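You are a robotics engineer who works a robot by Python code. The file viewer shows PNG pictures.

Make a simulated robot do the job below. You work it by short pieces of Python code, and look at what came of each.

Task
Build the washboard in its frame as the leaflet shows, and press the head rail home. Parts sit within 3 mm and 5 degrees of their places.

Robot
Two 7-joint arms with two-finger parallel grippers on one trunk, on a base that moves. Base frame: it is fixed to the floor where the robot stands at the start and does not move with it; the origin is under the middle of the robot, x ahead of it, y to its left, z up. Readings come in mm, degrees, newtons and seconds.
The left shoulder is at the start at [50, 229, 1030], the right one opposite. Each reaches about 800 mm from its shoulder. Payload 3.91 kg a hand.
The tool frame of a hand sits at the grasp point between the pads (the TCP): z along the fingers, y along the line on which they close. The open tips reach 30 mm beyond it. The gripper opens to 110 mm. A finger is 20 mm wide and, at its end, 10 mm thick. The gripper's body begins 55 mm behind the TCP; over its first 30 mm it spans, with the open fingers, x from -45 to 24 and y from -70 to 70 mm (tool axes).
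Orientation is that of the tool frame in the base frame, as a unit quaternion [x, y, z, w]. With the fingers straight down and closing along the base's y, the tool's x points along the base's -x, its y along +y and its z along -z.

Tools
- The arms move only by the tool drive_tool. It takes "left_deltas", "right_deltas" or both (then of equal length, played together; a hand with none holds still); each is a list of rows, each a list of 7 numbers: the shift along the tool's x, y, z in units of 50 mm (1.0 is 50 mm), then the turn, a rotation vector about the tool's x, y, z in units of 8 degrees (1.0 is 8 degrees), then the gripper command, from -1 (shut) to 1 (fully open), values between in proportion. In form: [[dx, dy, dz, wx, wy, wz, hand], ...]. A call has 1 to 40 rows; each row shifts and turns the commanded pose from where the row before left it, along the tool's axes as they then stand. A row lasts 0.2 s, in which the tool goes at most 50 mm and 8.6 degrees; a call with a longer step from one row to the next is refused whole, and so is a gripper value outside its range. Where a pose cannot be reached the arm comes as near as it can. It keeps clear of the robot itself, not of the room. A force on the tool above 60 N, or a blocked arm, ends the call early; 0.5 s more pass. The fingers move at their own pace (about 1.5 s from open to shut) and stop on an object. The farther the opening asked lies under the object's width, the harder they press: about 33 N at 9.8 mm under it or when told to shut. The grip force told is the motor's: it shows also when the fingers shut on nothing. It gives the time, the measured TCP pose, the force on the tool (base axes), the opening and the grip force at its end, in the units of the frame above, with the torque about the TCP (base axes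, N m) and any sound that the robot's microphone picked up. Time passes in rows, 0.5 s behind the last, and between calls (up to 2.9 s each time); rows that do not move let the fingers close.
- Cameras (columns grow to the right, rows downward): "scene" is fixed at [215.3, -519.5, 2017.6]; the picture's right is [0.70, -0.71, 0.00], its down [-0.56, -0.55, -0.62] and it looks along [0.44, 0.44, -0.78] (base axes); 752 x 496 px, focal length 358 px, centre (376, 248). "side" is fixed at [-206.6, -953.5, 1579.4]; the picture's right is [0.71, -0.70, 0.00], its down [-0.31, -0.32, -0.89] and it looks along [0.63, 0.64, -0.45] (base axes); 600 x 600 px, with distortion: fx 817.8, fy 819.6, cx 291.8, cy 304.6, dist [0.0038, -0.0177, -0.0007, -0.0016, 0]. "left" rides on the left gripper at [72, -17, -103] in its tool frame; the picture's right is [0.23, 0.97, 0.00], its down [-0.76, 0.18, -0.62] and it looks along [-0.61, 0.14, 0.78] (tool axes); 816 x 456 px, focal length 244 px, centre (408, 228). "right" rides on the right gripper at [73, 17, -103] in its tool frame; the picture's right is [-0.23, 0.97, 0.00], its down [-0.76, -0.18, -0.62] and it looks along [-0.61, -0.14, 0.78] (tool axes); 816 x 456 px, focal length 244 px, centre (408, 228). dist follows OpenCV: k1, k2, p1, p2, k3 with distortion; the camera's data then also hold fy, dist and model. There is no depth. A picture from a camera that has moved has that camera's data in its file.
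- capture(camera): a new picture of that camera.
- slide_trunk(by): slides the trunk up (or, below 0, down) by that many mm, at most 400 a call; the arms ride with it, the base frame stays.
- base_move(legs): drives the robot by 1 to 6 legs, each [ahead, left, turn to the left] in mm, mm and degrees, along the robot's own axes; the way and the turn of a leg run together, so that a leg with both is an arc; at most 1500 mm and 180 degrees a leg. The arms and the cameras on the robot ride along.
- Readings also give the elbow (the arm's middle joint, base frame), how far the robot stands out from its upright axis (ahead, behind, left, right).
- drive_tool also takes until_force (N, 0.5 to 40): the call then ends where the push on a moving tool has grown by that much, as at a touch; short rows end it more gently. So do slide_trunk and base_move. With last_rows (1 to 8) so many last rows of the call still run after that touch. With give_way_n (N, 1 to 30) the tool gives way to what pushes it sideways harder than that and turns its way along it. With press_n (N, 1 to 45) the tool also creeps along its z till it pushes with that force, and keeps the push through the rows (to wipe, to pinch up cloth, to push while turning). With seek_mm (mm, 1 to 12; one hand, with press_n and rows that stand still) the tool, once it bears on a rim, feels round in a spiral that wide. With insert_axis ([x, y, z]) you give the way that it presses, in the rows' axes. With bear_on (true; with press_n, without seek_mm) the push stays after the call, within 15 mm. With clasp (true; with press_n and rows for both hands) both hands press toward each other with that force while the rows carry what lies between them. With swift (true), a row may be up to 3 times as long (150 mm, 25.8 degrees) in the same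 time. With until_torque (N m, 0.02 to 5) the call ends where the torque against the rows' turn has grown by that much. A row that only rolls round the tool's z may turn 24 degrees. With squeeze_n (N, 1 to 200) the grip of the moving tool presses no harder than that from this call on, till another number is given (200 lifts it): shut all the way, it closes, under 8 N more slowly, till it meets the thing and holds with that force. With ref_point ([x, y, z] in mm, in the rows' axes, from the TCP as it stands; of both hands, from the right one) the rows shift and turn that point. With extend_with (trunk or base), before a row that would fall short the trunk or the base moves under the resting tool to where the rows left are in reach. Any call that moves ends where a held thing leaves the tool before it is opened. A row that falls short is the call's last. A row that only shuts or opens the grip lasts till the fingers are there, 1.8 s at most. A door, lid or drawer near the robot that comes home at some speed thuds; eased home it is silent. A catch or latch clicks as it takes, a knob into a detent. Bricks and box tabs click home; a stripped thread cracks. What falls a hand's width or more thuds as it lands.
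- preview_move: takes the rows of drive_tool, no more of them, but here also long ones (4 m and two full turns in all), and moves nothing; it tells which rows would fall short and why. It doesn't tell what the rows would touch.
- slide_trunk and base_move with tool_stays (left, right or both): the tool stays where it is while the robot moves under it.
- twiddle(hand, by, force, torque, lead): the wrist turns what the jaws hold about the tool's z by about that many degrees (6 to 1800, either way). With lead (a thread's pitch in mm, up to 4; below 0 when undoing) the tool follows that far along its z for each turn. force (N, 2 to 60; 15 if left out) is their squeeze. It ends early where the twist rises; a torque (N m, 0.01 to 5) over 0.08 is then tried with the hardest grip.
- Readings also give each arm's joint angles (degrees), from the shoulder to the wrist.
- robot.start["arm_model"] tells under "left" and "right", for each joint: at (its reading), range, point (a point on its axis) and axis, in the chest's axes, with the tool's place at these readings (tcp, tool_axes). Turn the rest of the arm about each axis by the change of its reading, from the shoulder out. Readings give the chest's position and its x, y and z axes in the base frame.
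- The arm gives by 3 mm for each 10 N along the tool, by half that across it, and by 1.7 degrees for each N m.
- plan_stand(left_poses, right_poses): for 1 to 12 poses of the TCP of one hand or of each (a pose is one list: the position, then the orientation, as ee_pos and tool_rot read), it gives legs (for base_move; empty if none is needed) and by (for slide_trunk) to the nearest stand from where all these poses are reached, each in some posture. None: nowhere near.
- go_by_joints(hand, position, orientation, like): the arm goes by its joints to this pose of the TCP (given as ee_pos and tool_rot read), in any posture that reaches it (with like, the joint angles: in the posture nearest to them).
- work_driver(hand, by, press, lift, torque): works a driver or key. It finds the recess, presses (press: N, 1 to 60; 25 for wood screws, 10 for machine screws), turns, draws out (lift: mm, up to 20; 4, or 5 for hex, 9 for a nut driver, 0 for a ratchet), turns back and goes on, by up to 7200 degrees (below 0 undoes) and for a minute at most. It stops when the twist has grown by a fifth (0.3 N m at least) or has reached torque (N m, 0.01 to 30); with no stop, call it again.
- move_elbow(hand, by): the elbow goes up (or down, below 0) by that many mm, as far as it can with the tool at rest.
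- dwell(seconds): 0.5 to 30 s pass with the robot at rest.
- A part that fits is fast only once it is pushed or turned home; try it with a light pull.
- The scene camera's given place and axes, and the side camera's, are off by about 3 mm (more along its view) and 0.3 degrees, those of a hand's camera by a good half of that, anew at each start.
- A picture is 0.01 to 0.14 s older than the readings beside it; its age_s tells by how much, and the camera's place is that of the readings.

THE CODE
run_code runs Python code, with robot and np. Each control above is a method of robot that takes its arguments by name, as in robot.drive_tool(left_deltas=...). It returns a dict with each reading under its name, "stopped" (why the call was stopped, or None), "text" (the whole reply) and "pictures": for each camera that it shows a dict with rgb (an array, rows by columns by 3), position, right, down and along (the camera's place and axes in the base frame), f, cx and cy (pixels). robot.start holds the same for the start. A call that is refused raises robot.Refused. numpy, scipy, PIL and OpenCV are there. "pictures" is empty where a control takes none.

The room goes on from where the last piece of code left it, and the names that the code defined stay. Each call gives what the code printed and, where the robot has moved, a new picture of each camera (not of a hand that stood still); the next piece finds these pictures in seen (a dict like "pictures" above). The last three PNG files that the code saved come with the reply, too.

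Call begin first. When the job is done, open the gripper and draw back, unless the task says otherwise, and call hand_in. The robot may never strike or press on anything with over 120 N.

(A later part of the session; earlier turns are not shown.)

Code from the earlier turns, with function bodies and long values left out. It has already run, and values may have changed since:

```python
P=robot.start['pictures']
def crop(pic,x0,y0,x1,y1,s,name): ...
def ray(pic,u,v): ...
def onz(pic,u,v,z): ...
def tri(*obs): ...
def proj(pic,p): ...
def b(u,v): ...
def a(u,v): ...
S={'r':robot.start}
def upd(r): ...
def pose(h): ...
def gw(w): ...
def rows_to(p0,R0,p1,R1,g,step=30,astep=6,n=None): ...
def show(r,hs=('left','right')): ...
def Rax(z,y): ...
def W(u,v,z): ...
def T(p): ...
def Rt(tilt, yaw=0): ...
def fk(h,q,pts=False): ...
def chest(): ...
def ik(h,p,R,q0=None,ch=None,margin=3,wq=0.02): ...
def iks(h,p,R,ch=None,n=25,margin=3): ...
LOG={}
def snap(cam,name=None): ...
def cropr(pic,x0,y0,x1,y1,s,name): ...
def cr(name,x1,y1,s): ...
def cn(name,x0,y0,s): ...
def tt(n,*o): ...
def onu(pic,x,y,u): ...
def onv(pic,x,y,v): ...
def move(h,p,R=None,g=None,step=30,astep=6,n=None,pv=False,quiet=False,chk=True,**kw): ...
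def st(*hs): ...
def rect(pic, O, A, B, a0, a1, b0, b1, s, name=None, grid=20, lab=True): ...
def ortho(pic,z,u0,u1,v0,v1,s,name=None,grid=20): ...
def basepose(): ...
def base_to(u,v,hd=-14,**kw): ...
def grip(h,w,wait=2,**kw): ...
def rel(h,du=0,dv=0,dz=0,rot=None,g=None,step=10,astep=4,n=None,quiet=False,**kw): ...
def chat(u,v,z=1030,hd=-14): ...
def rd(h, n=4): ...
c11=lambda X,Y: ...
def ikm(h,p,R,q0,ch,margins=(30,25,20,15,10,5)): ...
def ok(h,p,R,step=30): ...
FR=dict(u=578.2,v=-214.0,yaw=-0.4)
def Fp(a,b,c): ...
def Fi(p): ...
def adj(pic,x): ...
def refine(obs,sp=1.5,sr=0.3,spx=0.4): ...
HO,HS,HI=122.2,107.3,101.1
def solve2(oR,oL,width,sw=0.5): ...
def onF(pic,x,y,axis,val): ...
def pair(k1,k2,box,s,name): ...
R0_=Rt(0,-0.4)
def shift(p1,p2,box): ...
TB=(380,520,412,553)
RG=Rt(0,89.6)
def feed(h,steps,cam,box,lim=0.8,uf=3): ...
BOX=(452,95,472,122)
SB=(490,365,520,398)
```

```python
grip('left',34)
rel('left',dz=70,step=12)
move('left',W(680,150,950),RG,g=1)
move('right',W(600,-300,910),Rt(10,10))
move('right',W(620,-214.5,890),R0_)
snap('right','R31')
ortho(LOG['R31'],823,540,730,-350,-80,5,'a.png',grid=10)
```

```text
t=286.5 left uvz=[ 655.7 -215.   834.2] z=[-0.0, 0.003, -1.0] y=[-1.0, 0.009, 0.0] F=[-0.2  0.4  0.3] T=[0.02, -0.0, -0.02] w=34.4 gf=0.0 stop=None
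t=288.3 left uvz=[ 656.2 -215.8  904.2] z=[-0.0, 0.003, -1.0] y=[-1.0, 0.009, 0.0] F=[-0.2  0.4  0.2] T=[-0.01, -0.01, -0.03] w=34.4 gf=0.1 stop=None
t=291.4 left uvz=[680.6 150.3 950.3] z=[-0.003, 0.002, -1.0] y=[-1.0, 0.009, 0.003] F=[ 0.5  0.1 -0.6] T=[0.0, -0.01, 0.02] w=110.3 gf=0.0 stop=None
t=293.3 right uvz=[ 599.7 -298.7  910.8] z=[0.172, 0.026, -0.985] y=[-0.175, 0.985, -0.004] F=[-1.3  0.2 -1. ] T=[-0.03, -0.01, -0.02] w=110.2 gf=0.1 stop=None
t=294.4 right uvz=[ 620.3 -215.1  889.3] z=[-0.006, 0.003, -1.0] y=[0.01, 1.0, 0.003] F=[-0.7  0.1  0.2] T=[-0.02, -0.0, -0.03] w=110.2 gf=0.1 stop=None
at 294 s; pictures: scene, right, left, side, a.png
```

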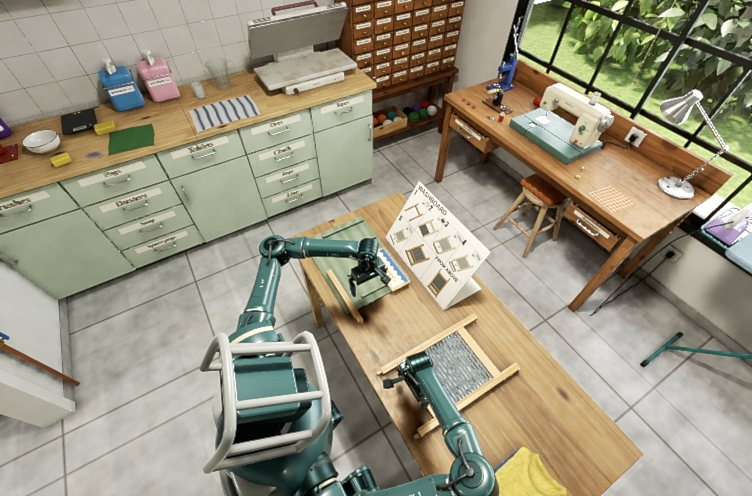

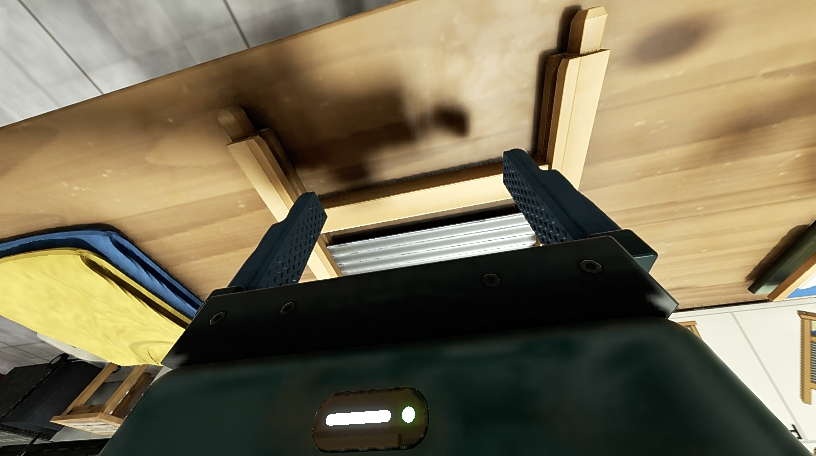

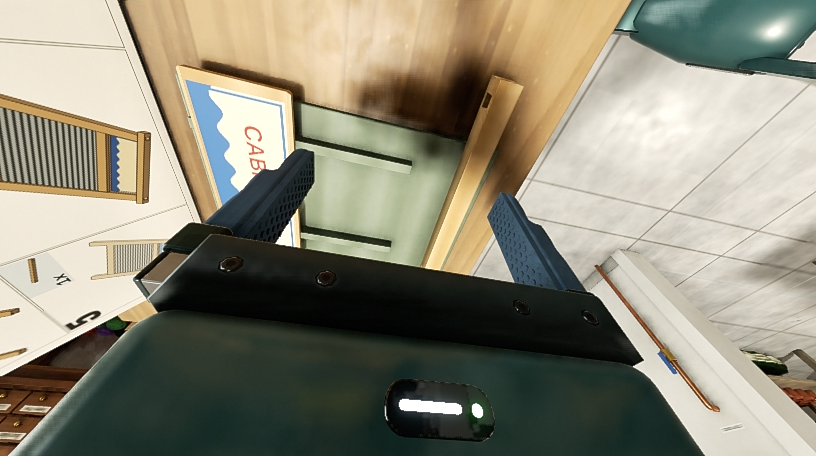

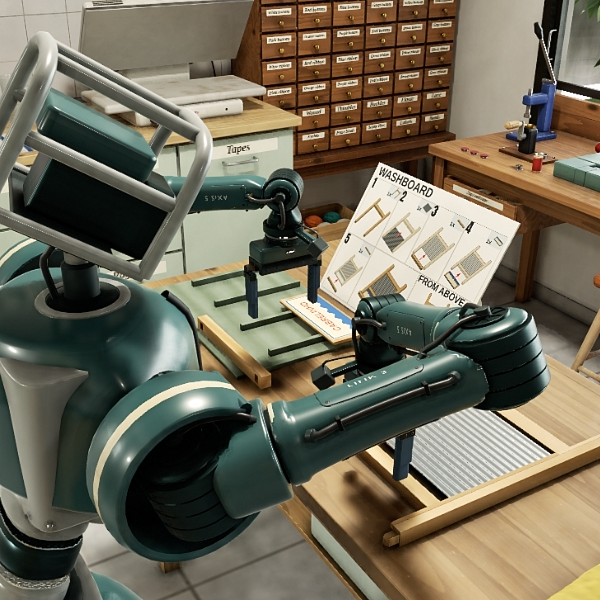

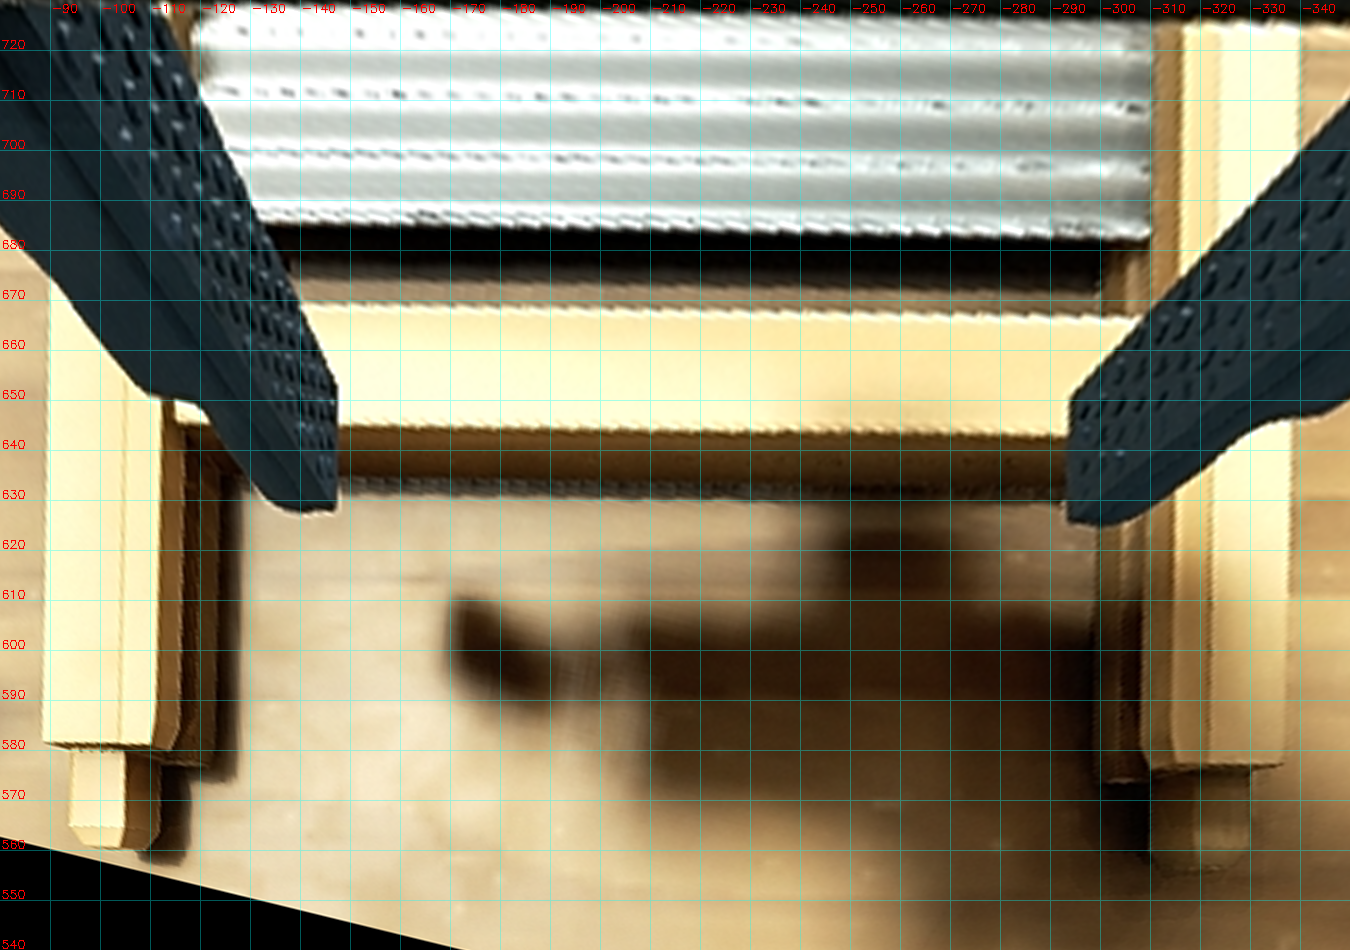

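```python
move('right',W(621,-214.5,836),R0_,step=8,until_force=4)
def frame_shift(ref):
    pic=snap('side');return shift(ref,pic,TB),shift(ref,pic,SB)
if not S['r']['stopped']:
    ref=snap('side')
    for d in[20,8,2,2,1.5,1.5,1.5,1.5,1.5]:
        r=rel('right',du=d,dv=-d*0.008,step=max(1,d/6),quiet=True,until_force=5)
        r=upd(robot.dwell(seconds=0.6));s_=shift(ref,snap('side'),TB)
        print(T(pose('right')[0]),T(r['right_force']),s_)
        if abs(s_[0])>0.3 or T(r['right_force'])[0]<-3.5:break
snap('right','R32')
```

```text
t=296.9 right uvz=[ 622.1 -214.4  836.3] z=[0.0, 0.0, -1.0] y=[0.006, 1.0, 0.0] F=[0.  0.2 0.2] T=[-0.01, 0.01, -0.02] w=110.2 gf=0.1 stop=None
[ 640.6 -214.9  835.4] [-0.8 -0.2  0.6] (0.25, -0.25, 0.72)
[ 650.  -214.9  836.2] [-0.1  0.3  0.1] (0.5, -0.625, 0.61)
at 302 s; pictures: scene, right, side
```

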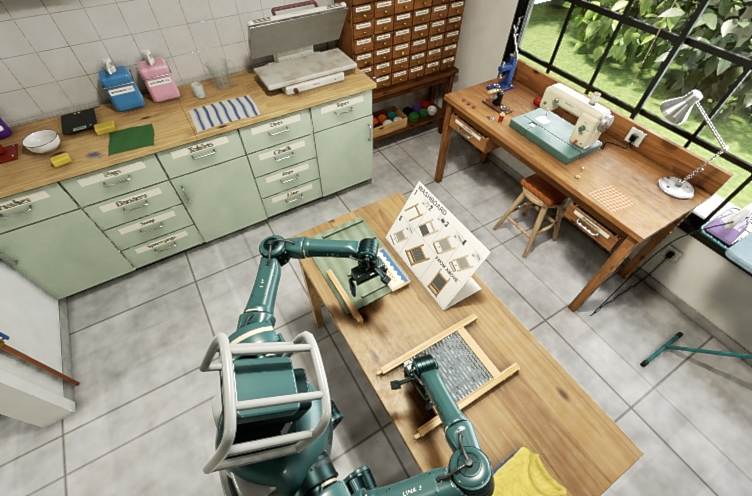

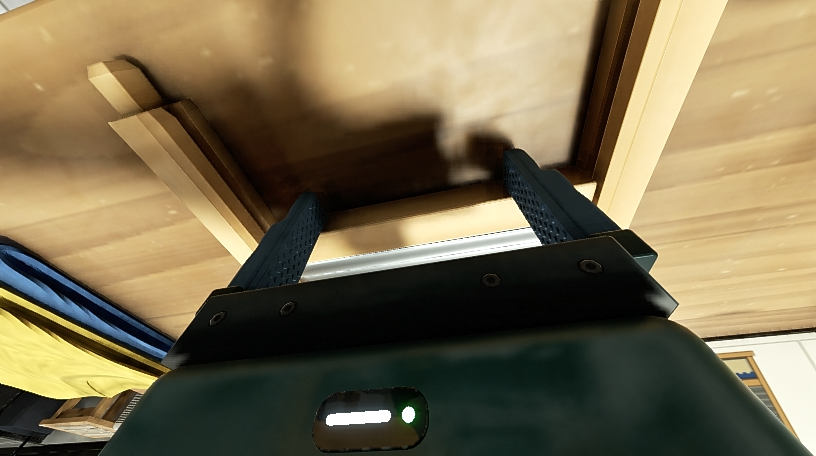

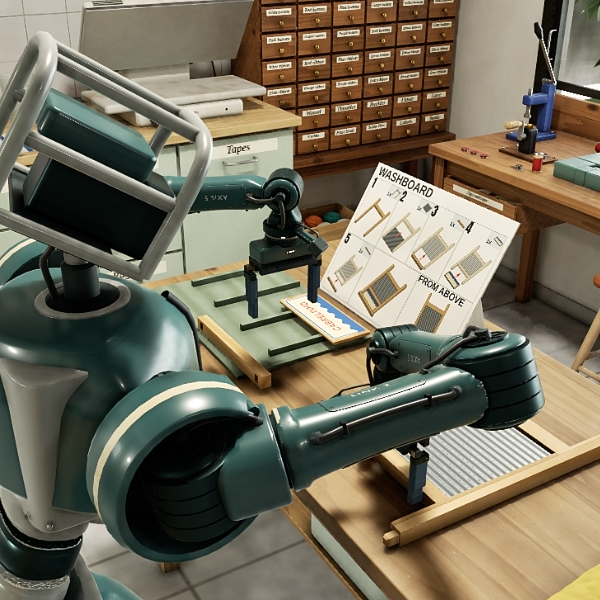

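```python
CB=(545,435,585,470)
ref=snap('side')
for d in[2,2,1.5,1.5,1.5,1.5,1.5]:
    r=rel('right',du=d,dv=-d*0.008,step=max(1,d/6),quiet=True,until_force=5)
    r=upd(robot.dwell(seconds=0.6));s_=shift(ref,snap('side'),CB)
    print(T(pose('right')[0]),T(r['right_force']),s_)
    if abs(s_[0])>0.3 or T(r['right_force'])[0]<-3.5:break
```

```text
[ 652.  -214.5  836.1] [0.4 0.7 0.1] (0.0, 0.0, 1.0)
[ 653.1 -214.4  836.9] [ 0.7 -0.7 -0.8] (0.0, 0.0, 1.0)
[ 654.5 -215.8  834.4] [-0.2 -0.5 -0.1] (0.0, 0.0, 1.0)
[ 656.  -215.4  835.3] [-1.  0.  1.] (0.0, 0.0, 1.0)
[ 657.2 -214.8  835.8] [-2.8  0.3  0.4] (0.375, -0.25, 1.0)
at 308 s; pictures: scene, right, side
```

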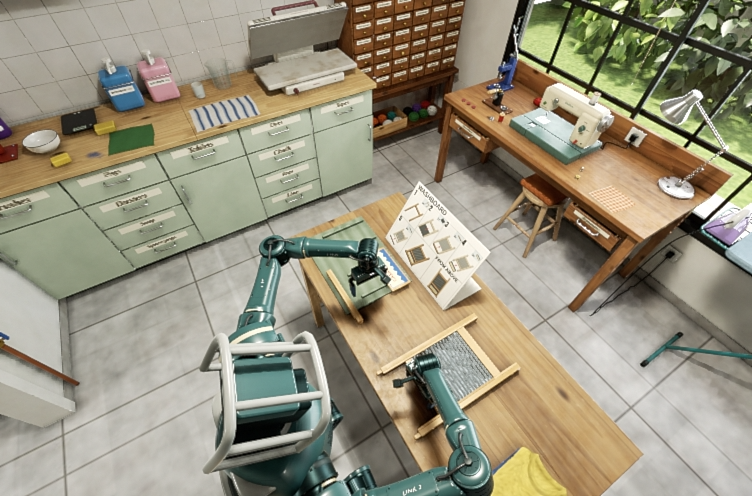

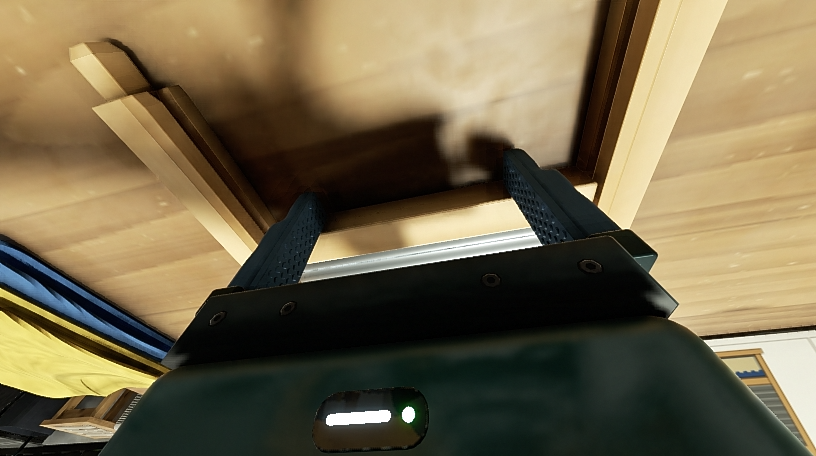

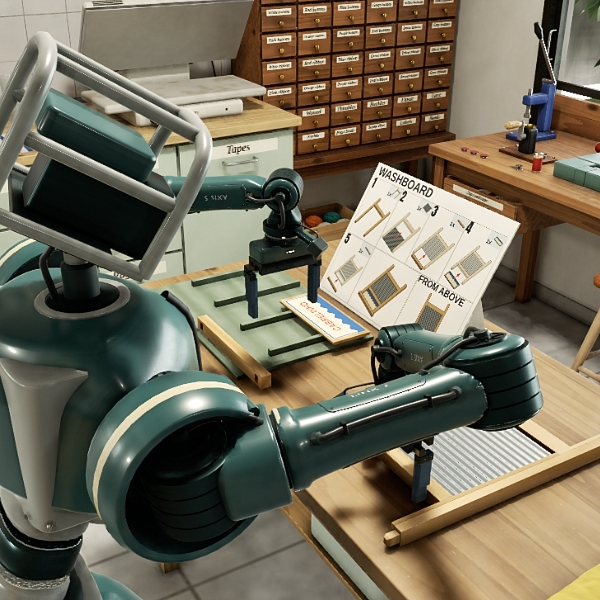

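```python
rel('right',du=-10,step=10,quiet=True)
rel('right',dz=65,step=20,quiet=True)
move('right',W(640,-214.5,905),R0_,quiet=True)
snap('right','R33')
ortho(LOG['R33'],823,560,750,-350,-80,5,'b.png',grid=10)
move('right',W(600,-370,905),Rt(25,20))
move('right',W(600,-390,900),Rt(35,45))
move('left',W(823.3,240,885),RG,g=gw(104),pv=True)
```

```text
t=312.8 right uvz=[ 599.4 -370.8  905. ] z=[0.394, 0.149, -0.907] y=[-0.341, 0.94, 0.006] F=[0.8 0.9 0. ] T=[-0.01, -0.0, 0.01] w=110.2 gf=0.0 stop=None
t=314.2 right uvz=[ 599.8 -390.1  899.4] z=[0.408, 0.406, -0.818] y=[-0.706, 0.709, -0.001] F=[ 0.2 -0.  -0.2] T=[0.02, 0.03, -0.01] w=110.2 gf=0.1 stop=None
every row is in reach
at 314 s; pictures: scene, right, side, b.png
```

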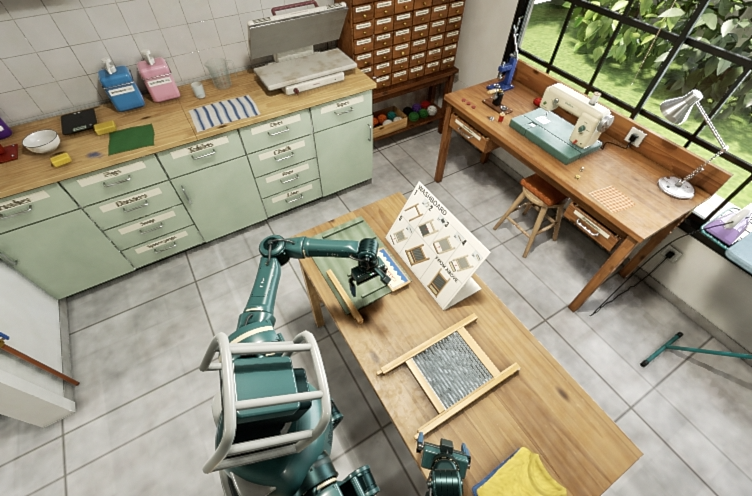

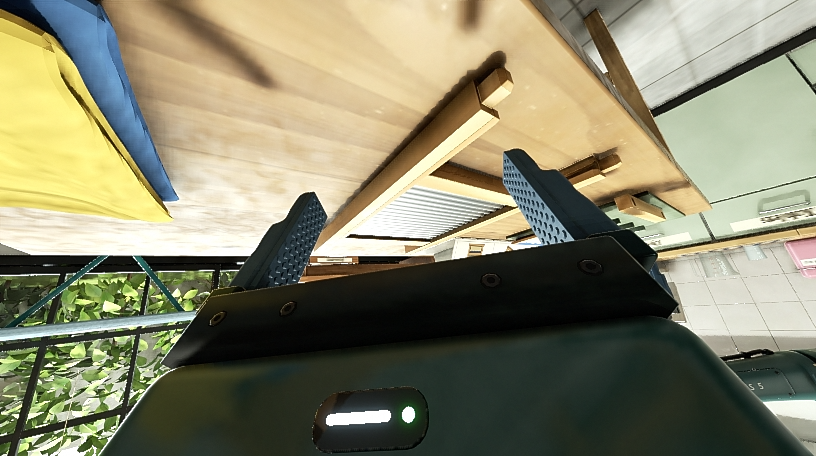

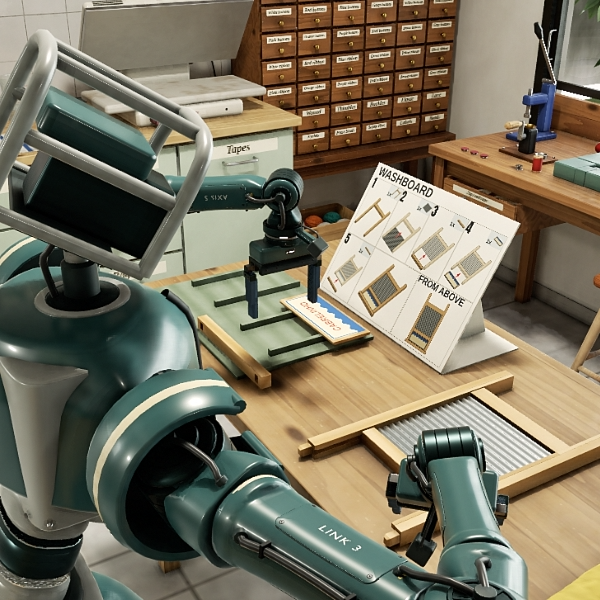

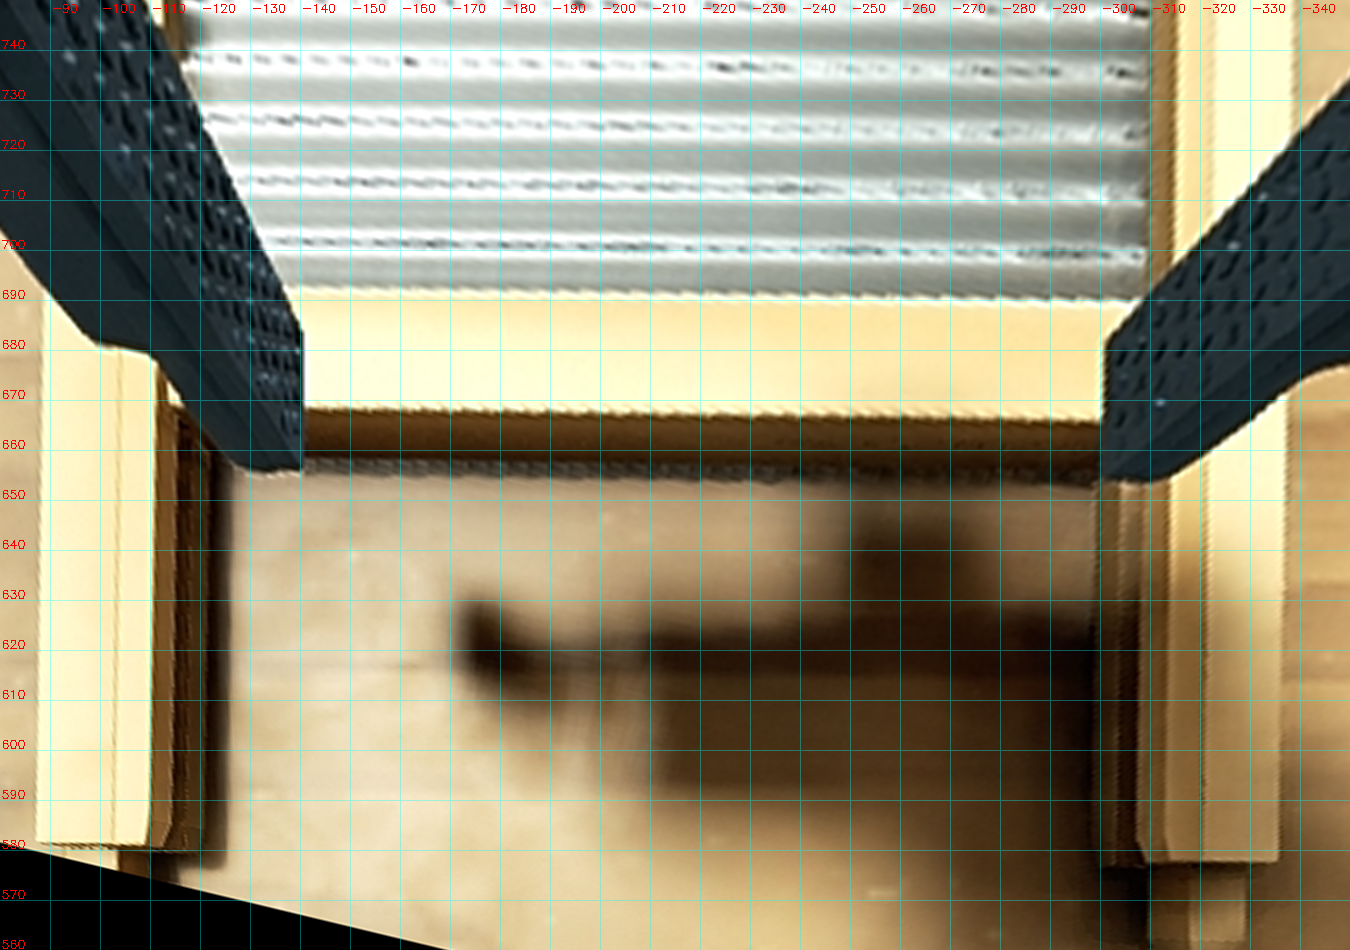

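```python
FR.update(u=579.8,v=-214.0,yaw=-0.55)
move('left',W(823,200,915),RG,g=gw(104))
snap('left','L34')
move('left',W(823.3,240,880),RG,step=15)
snap('left','L35')
ortho(LOG['L34'],828.5,760,890,110,360,5,'a.png',grid=10)
ortho(LOG['L35'],828.5,760,890,110,360,5,'b.png',grid=10)
```

```text
t=315.9 left uvz=[823.2 202.3 915. ] z=[0.0, -0.003, -1.0] y=[-1.0, 0.007, -0.0] F=[ 0.  -0.6 -0.1] T=[-0.03, 0.0, 0.03] w=104.4 gf=0.1 stop=None
t=317.0 left uvz=[825.8 237.  880.6] z=[0.0, -0.003, -1.0] y=[-1.0, 0.009, -0.0] F=[-0.4 -0.2  0.8] T=[0.01, 0.0, -0.03] w=104.4 gf=0.1 stop=None
at 317 s; pictures: scene, left, side, a.png, b.png
```

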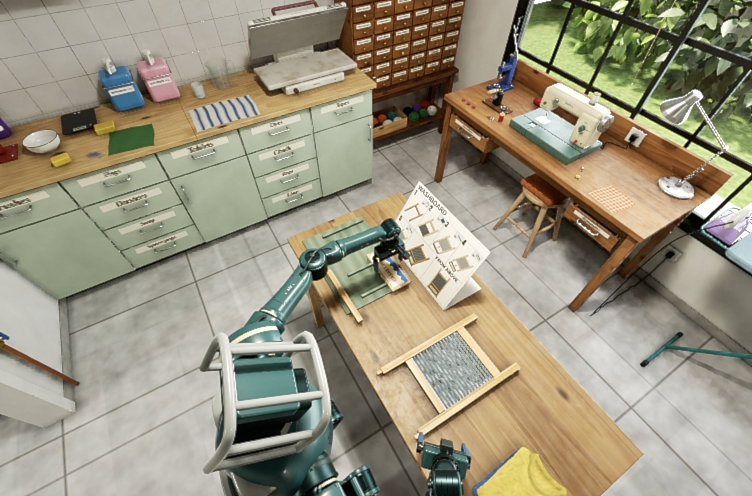

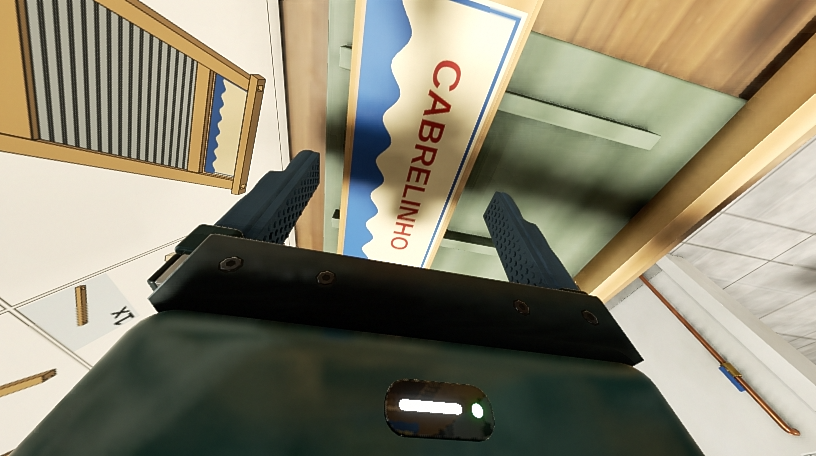

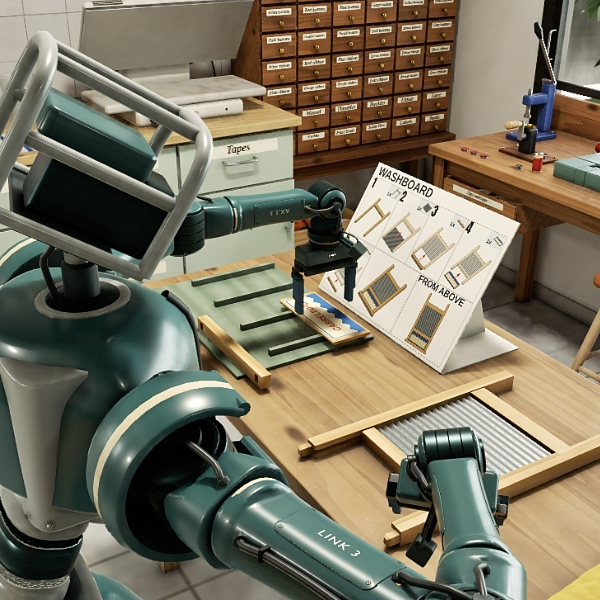

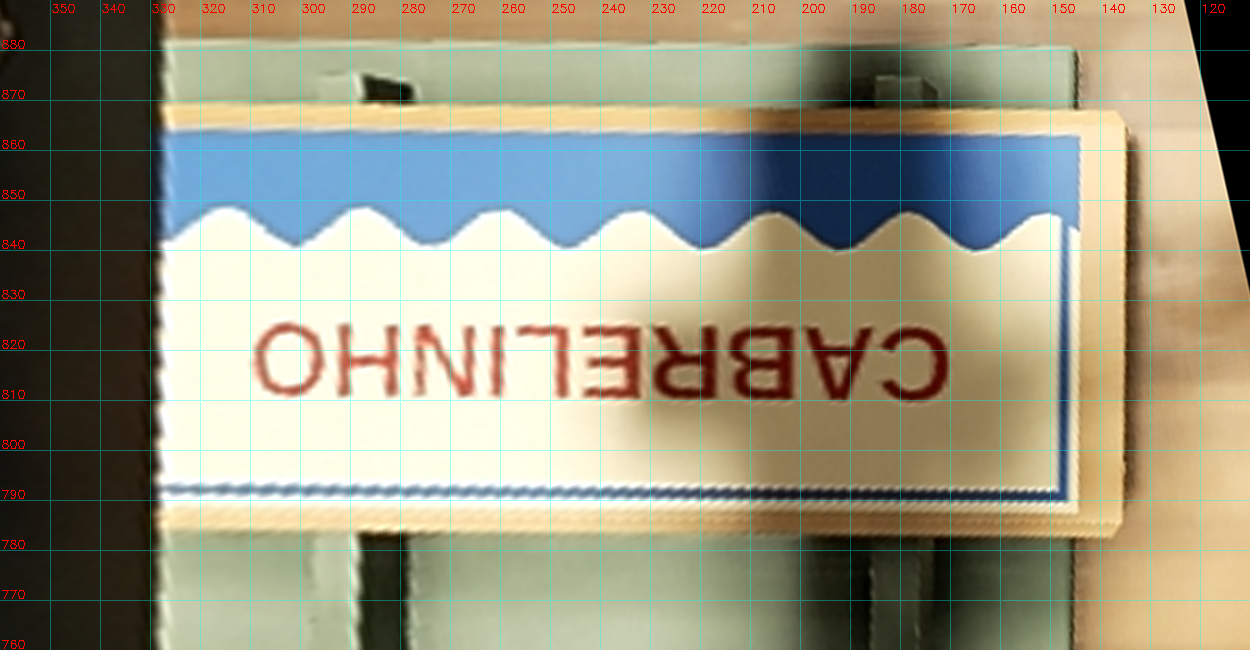

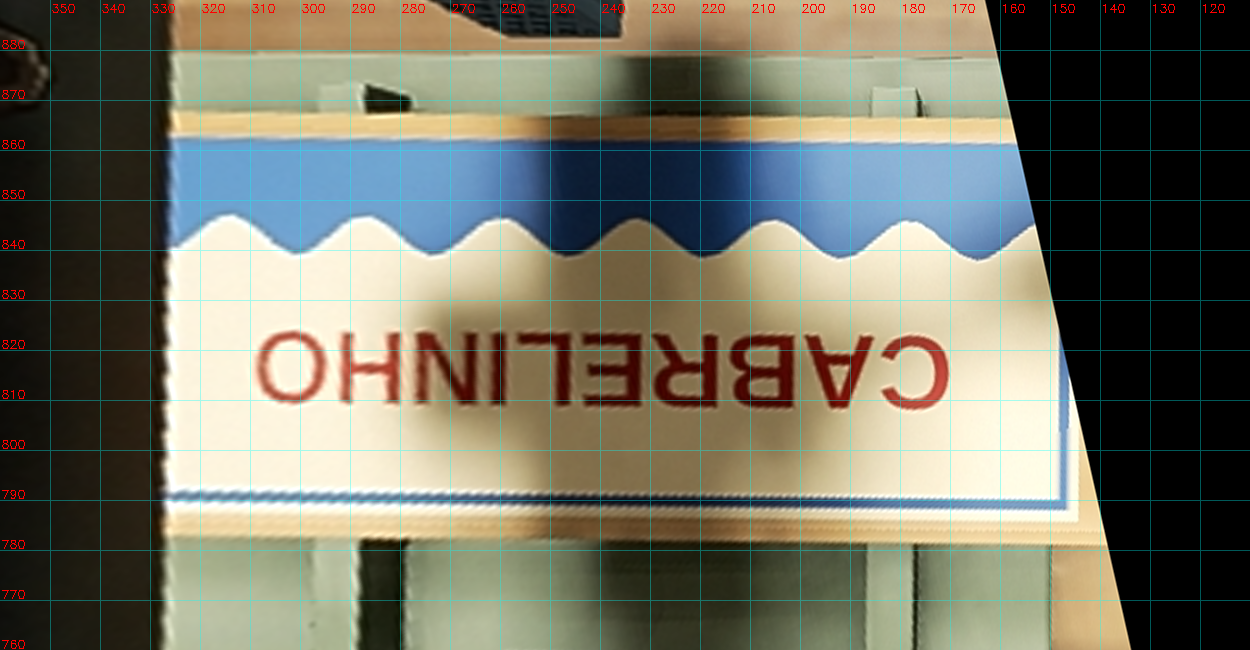

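```python
move('left',W(824.7,239.5,846),RG,step=8,until_force=4)
snap('left','L36')
grip('left',0)
pg_brd=pose('left')
rel('left',dz=15,step=5)
snap('left','L37')
rel('left',du=-40,dz=40,step=10)
snap('left','L38')
p,R=pose('left');M=R.as_matrix()
rect(LOG['L38'],p+M[:,2]*17.5,M[:,1],M[:,0],70,-70,110,-90,5,'a.png',grid=10)
```

```text
t=318.9 left uvz=[822.4 241.  845.7] z=[0.006, 0.005, -1.0] y=[-1.0, -0.003, -0.007] F=[ 0.4 -1.   1. ] T=[-0.0, 0.01, -0.01] w=104.4 gf=0.1 stop=None
t=320.1 left uvz=[822.4 240.7 845.8] z=[0.008, 0.004, -1.0] y=[-1.0, -0.002, -0.008] F=[ 0.4 -0.6  0.7] T=[0.0, 0.02, 0.01] w=83.9 gf=32.5 stop=None
t=321.1 left uvz=[822.8 241.2 860.6] z=[0.008, 0.004, -1.0] y=[-1.0, -0.002, -0.008] F=[ 0.  -0.6 -0.2] T=[-0.01, -0.02, -0.01] w=83.9 gf=33.3 stop=None
t=322.7 left uvz=[781.8 240.9 902.5] z=[0.008, 0.004, -1.0] y=[-1.0, -0.002, -0.008] F=[-0.3  0.3 -1.1] T=[0.02, 0.01, -0.04] w=83.9 gf=32.9 stop=None
at 323 s; pictures: scene, left, side, a.png
```

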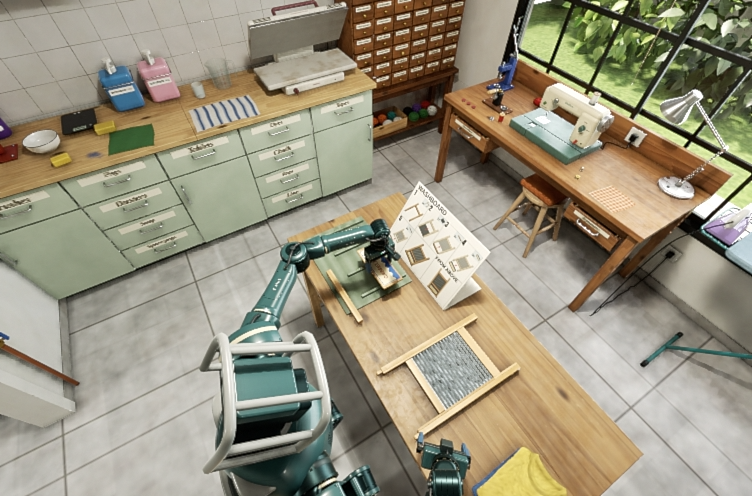

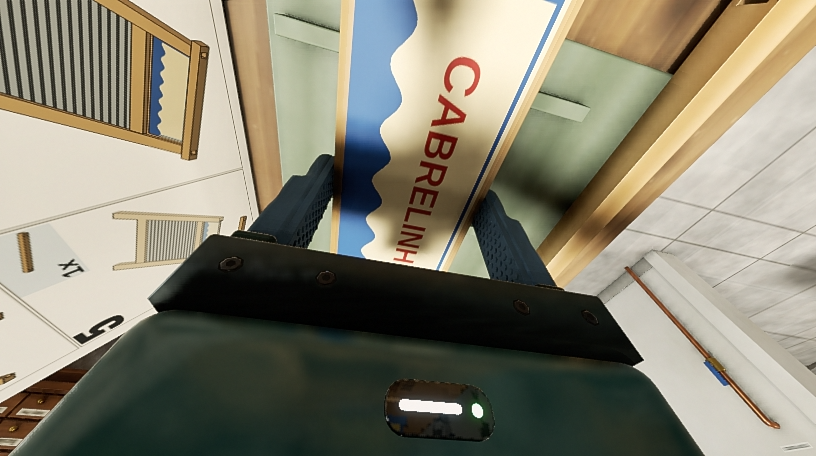

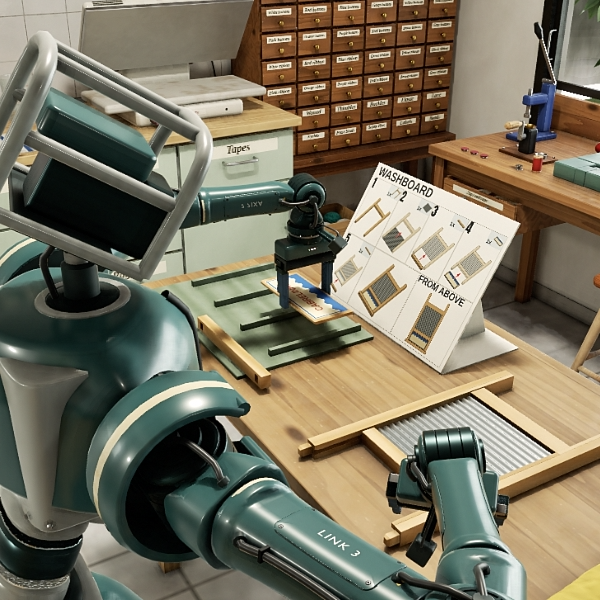

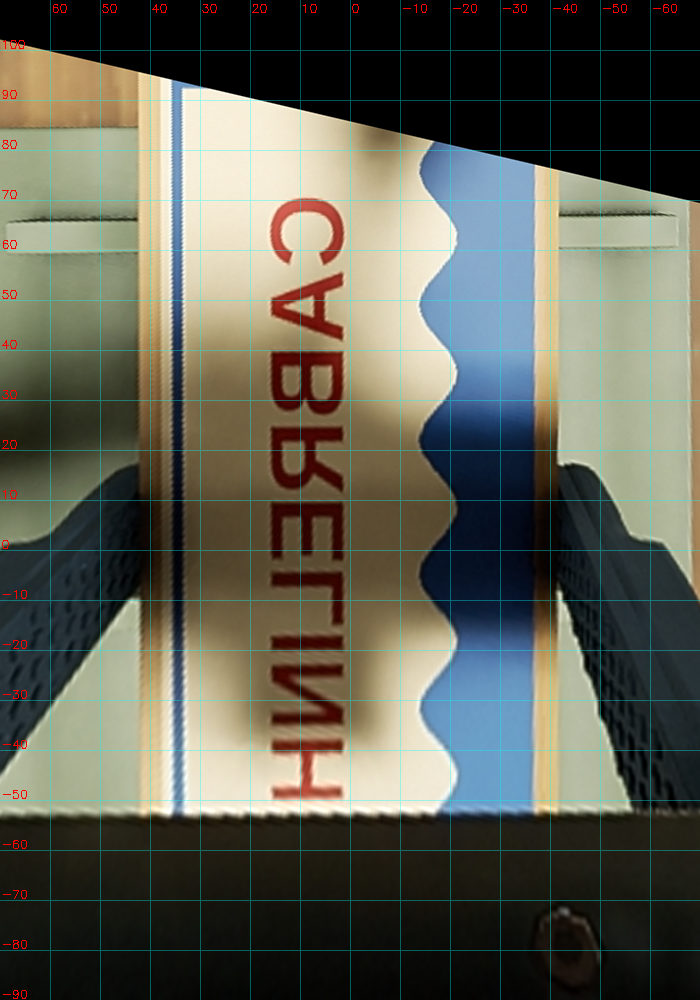

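```python
Rb=Rax([0.006,0.003,-1],Rt(0,89.45).apply([0,1,0]))
Rb=Rax(W(0.006,0.003,-1),Rt(0,89.45).apply([0,1,0]))
move('left',W(640,0,905),Rb)
move('left',W(512,-212.5,890),Rb,step=20)
move('left',W(512,-212.5,836),Rb,step=8,until_force=3)
snap('right','R34')
cropr(LOG['R34'],440,20,700,220,5,'a.png')
```

```text
t=325.1 left uvz=[639.2  -0.3 903.6] z=[-0.003, 0.01, -1.0] y=[-1.0, 0.014, 0.003] F=[-0.6  1.3 -0.2] T=[-0.01, -0.01, 0.02] w=83.9 gf=32.8 stop=None
t=328.1 left uvz=[ 513.1 -211.   890.3] z=[0.012, -0.002, -1.0] y=[-1.0, 0.014, -0.012] F=[-0.8  0.2 -1. ] T=[0.02, -0.0, 0.02] w=83.9 gf=33.2 stop=None
t=330.6 left uvz=[ 512.1 -213.9  835.6] z=[0.008, 0.001, -1.0] y=[-1.0, 0.009, -0.008] F=[ 0.7 -0.2 -0.5] T=[0.0, 0.03, 0.03] w=83.9 gf=32.7 stop=None
at 331 s; pictures: scene, left, side, a.png
```

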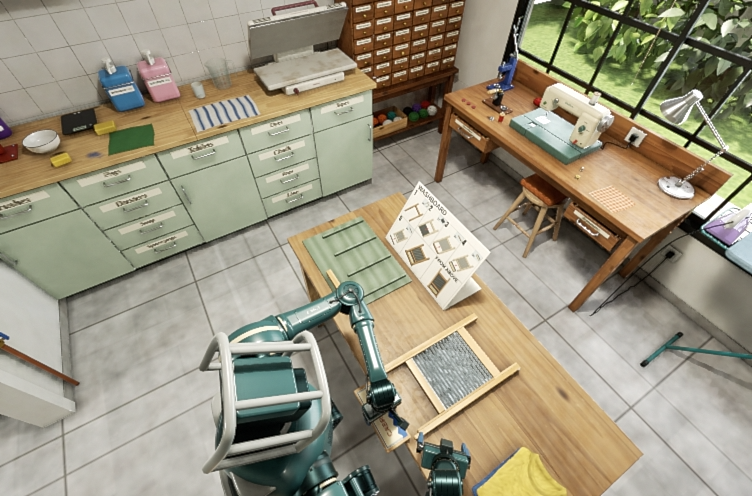

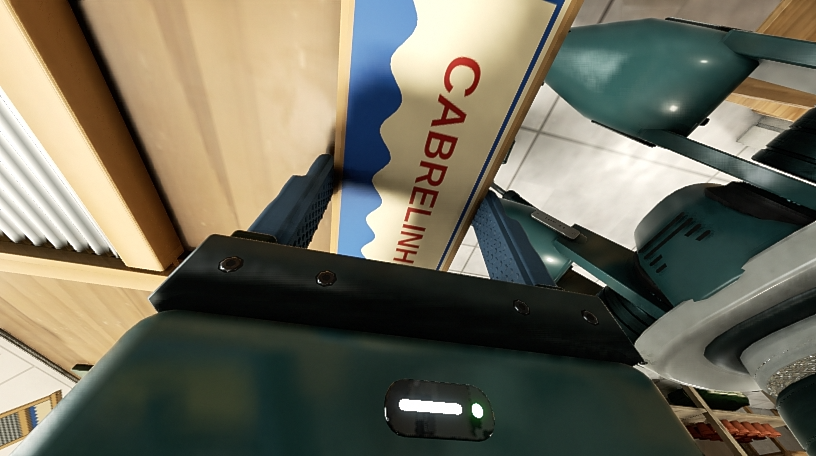

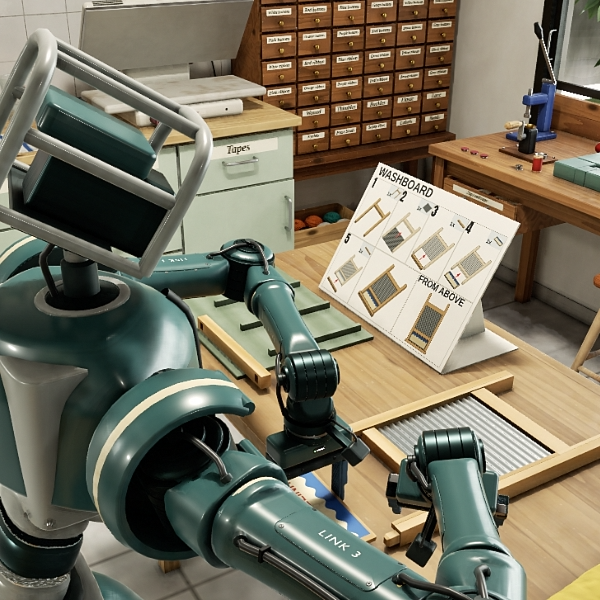

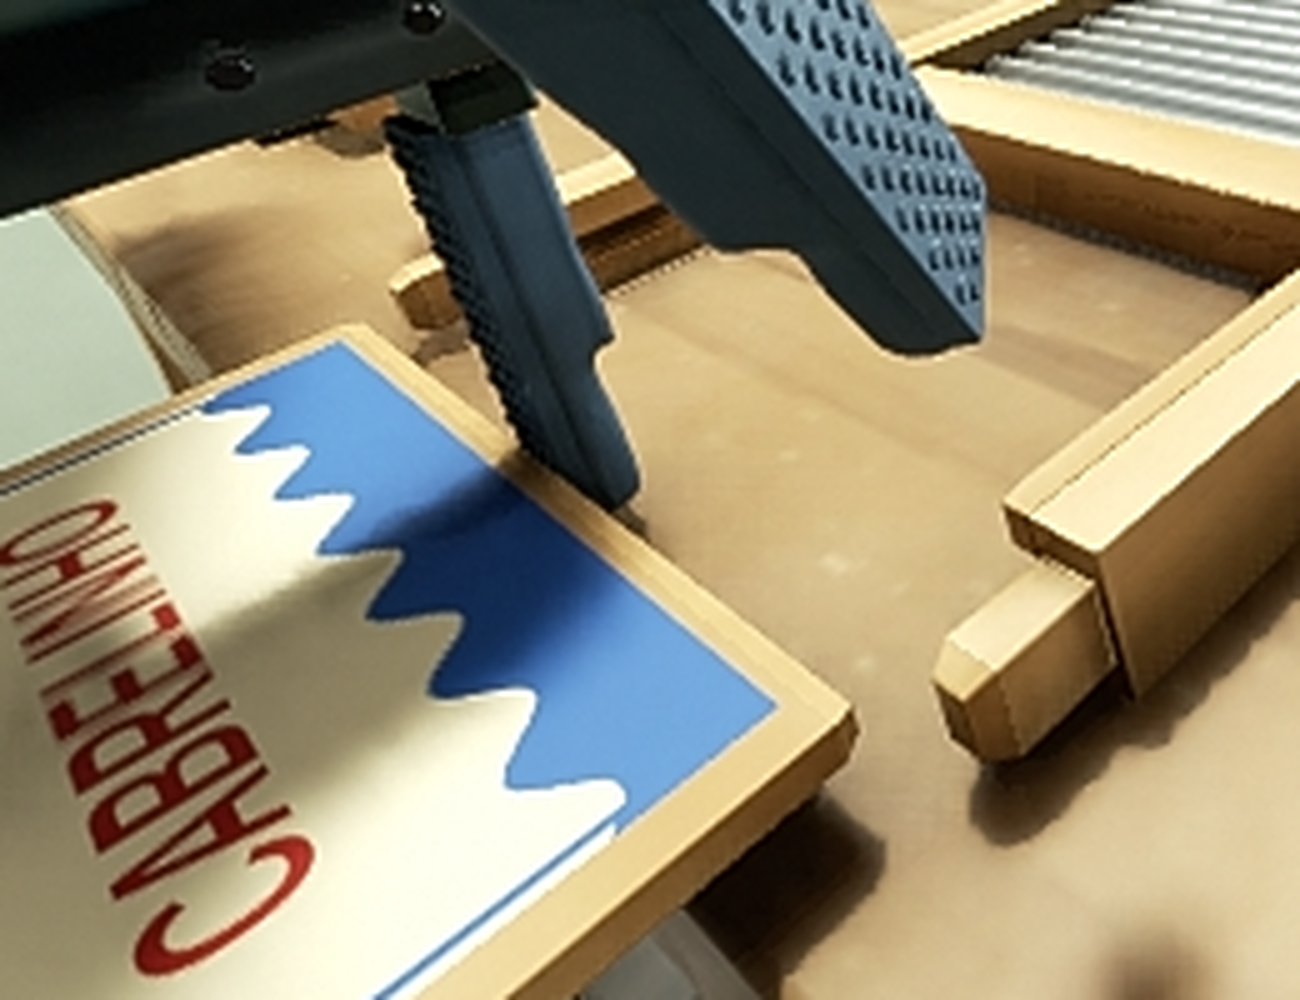

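```python
D=cr('R34',700,220,5)
LOG['R34c']=refine([(D(1003,498),Fp(0,-HI,26)),(D(1029,516),Fp(0,-HS,26)),(D(1100,555),Fp(0,-HO,26)),(D(1135,700),Fp(0,-HO,0)),(D(393,292),Fp(-19.3,118,17.7))],sp=2.5)
D=cr('R34c',700,220,5)
for z in(17,18,19,20,21):
    a_=onF(*D(778,707),2,z);b_=onF(*D(338,340),2,z);print(z,a_,b_,np.linalg.norm(a_-b_),(a_+b_)/2)
print(Fi(pose('left')[0]))
```

```text
corr [-1.22, -4.27, 0.85, 0.16, -0.07, 0.02] res px [-0.1, -0.8, -0.1, -0.0, 0.6, 0.6, -0.4, -0.1, 0.1, 0.2]
17 [-32.5 -94.8  17. ] [-33.  103.5  17. ] 198.3425216893559 [-32.7   4.4  17. ]
18 [-32.8 -96.1  18. ] [-33.3 100.7  18. ] 196.7677745571052 [-33.1   2.3  18. ]
19 [-33.1 -97.3  19. ] [-33.7  97.9  19. ] 195.19302742485448 [-33.4   0.3  19. ]
20 [-33.4 -98.6  20. ] [-34.   95.1  20. ] 193.61828029260377 [-33.7  -1.7  20. ]
21 [-33.8 -99.8  21. ] [-34.3  92.2  21. ] 192.0435331603531 [-34.   -3.8  21. ]
[-67.7  -0.5  35.6]
at 331 s; pictures: none, as the robot has not moved
```

```python
rel('left',dv=1.5,dz=-3.2,step=1.5,until_force=3)
rel('left',du=24,dv=-0.2,step=2,until_force=2.5)
snap('right','R35')
cropr(LOG['R35'],440,20,700,220,5,'a.png')
```

```text
t=331.7 left uvz=[ 511.7 -211.7  832.7] z=[0.008, 0.001, -1.0] y=[-1.0, 0.009, -0.008] F=[ 0.5  0.9 -0.5] T=[-0.01, -0.01, 0.02] w=83.9 gf=33.1 stop=None
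t=334.6 left uvz=[ 533.6 -212.   833.2] z=[0.004, -0.001, -1.0] y=[-1.0, 0.009, -0.004] F=[-0.5  0.6 -1.2] T=[0.0, 0.0, 0.0] w=83.9 gf=33.0 stop=None
at 335 s; pictures: scene, left, side, a.png
```

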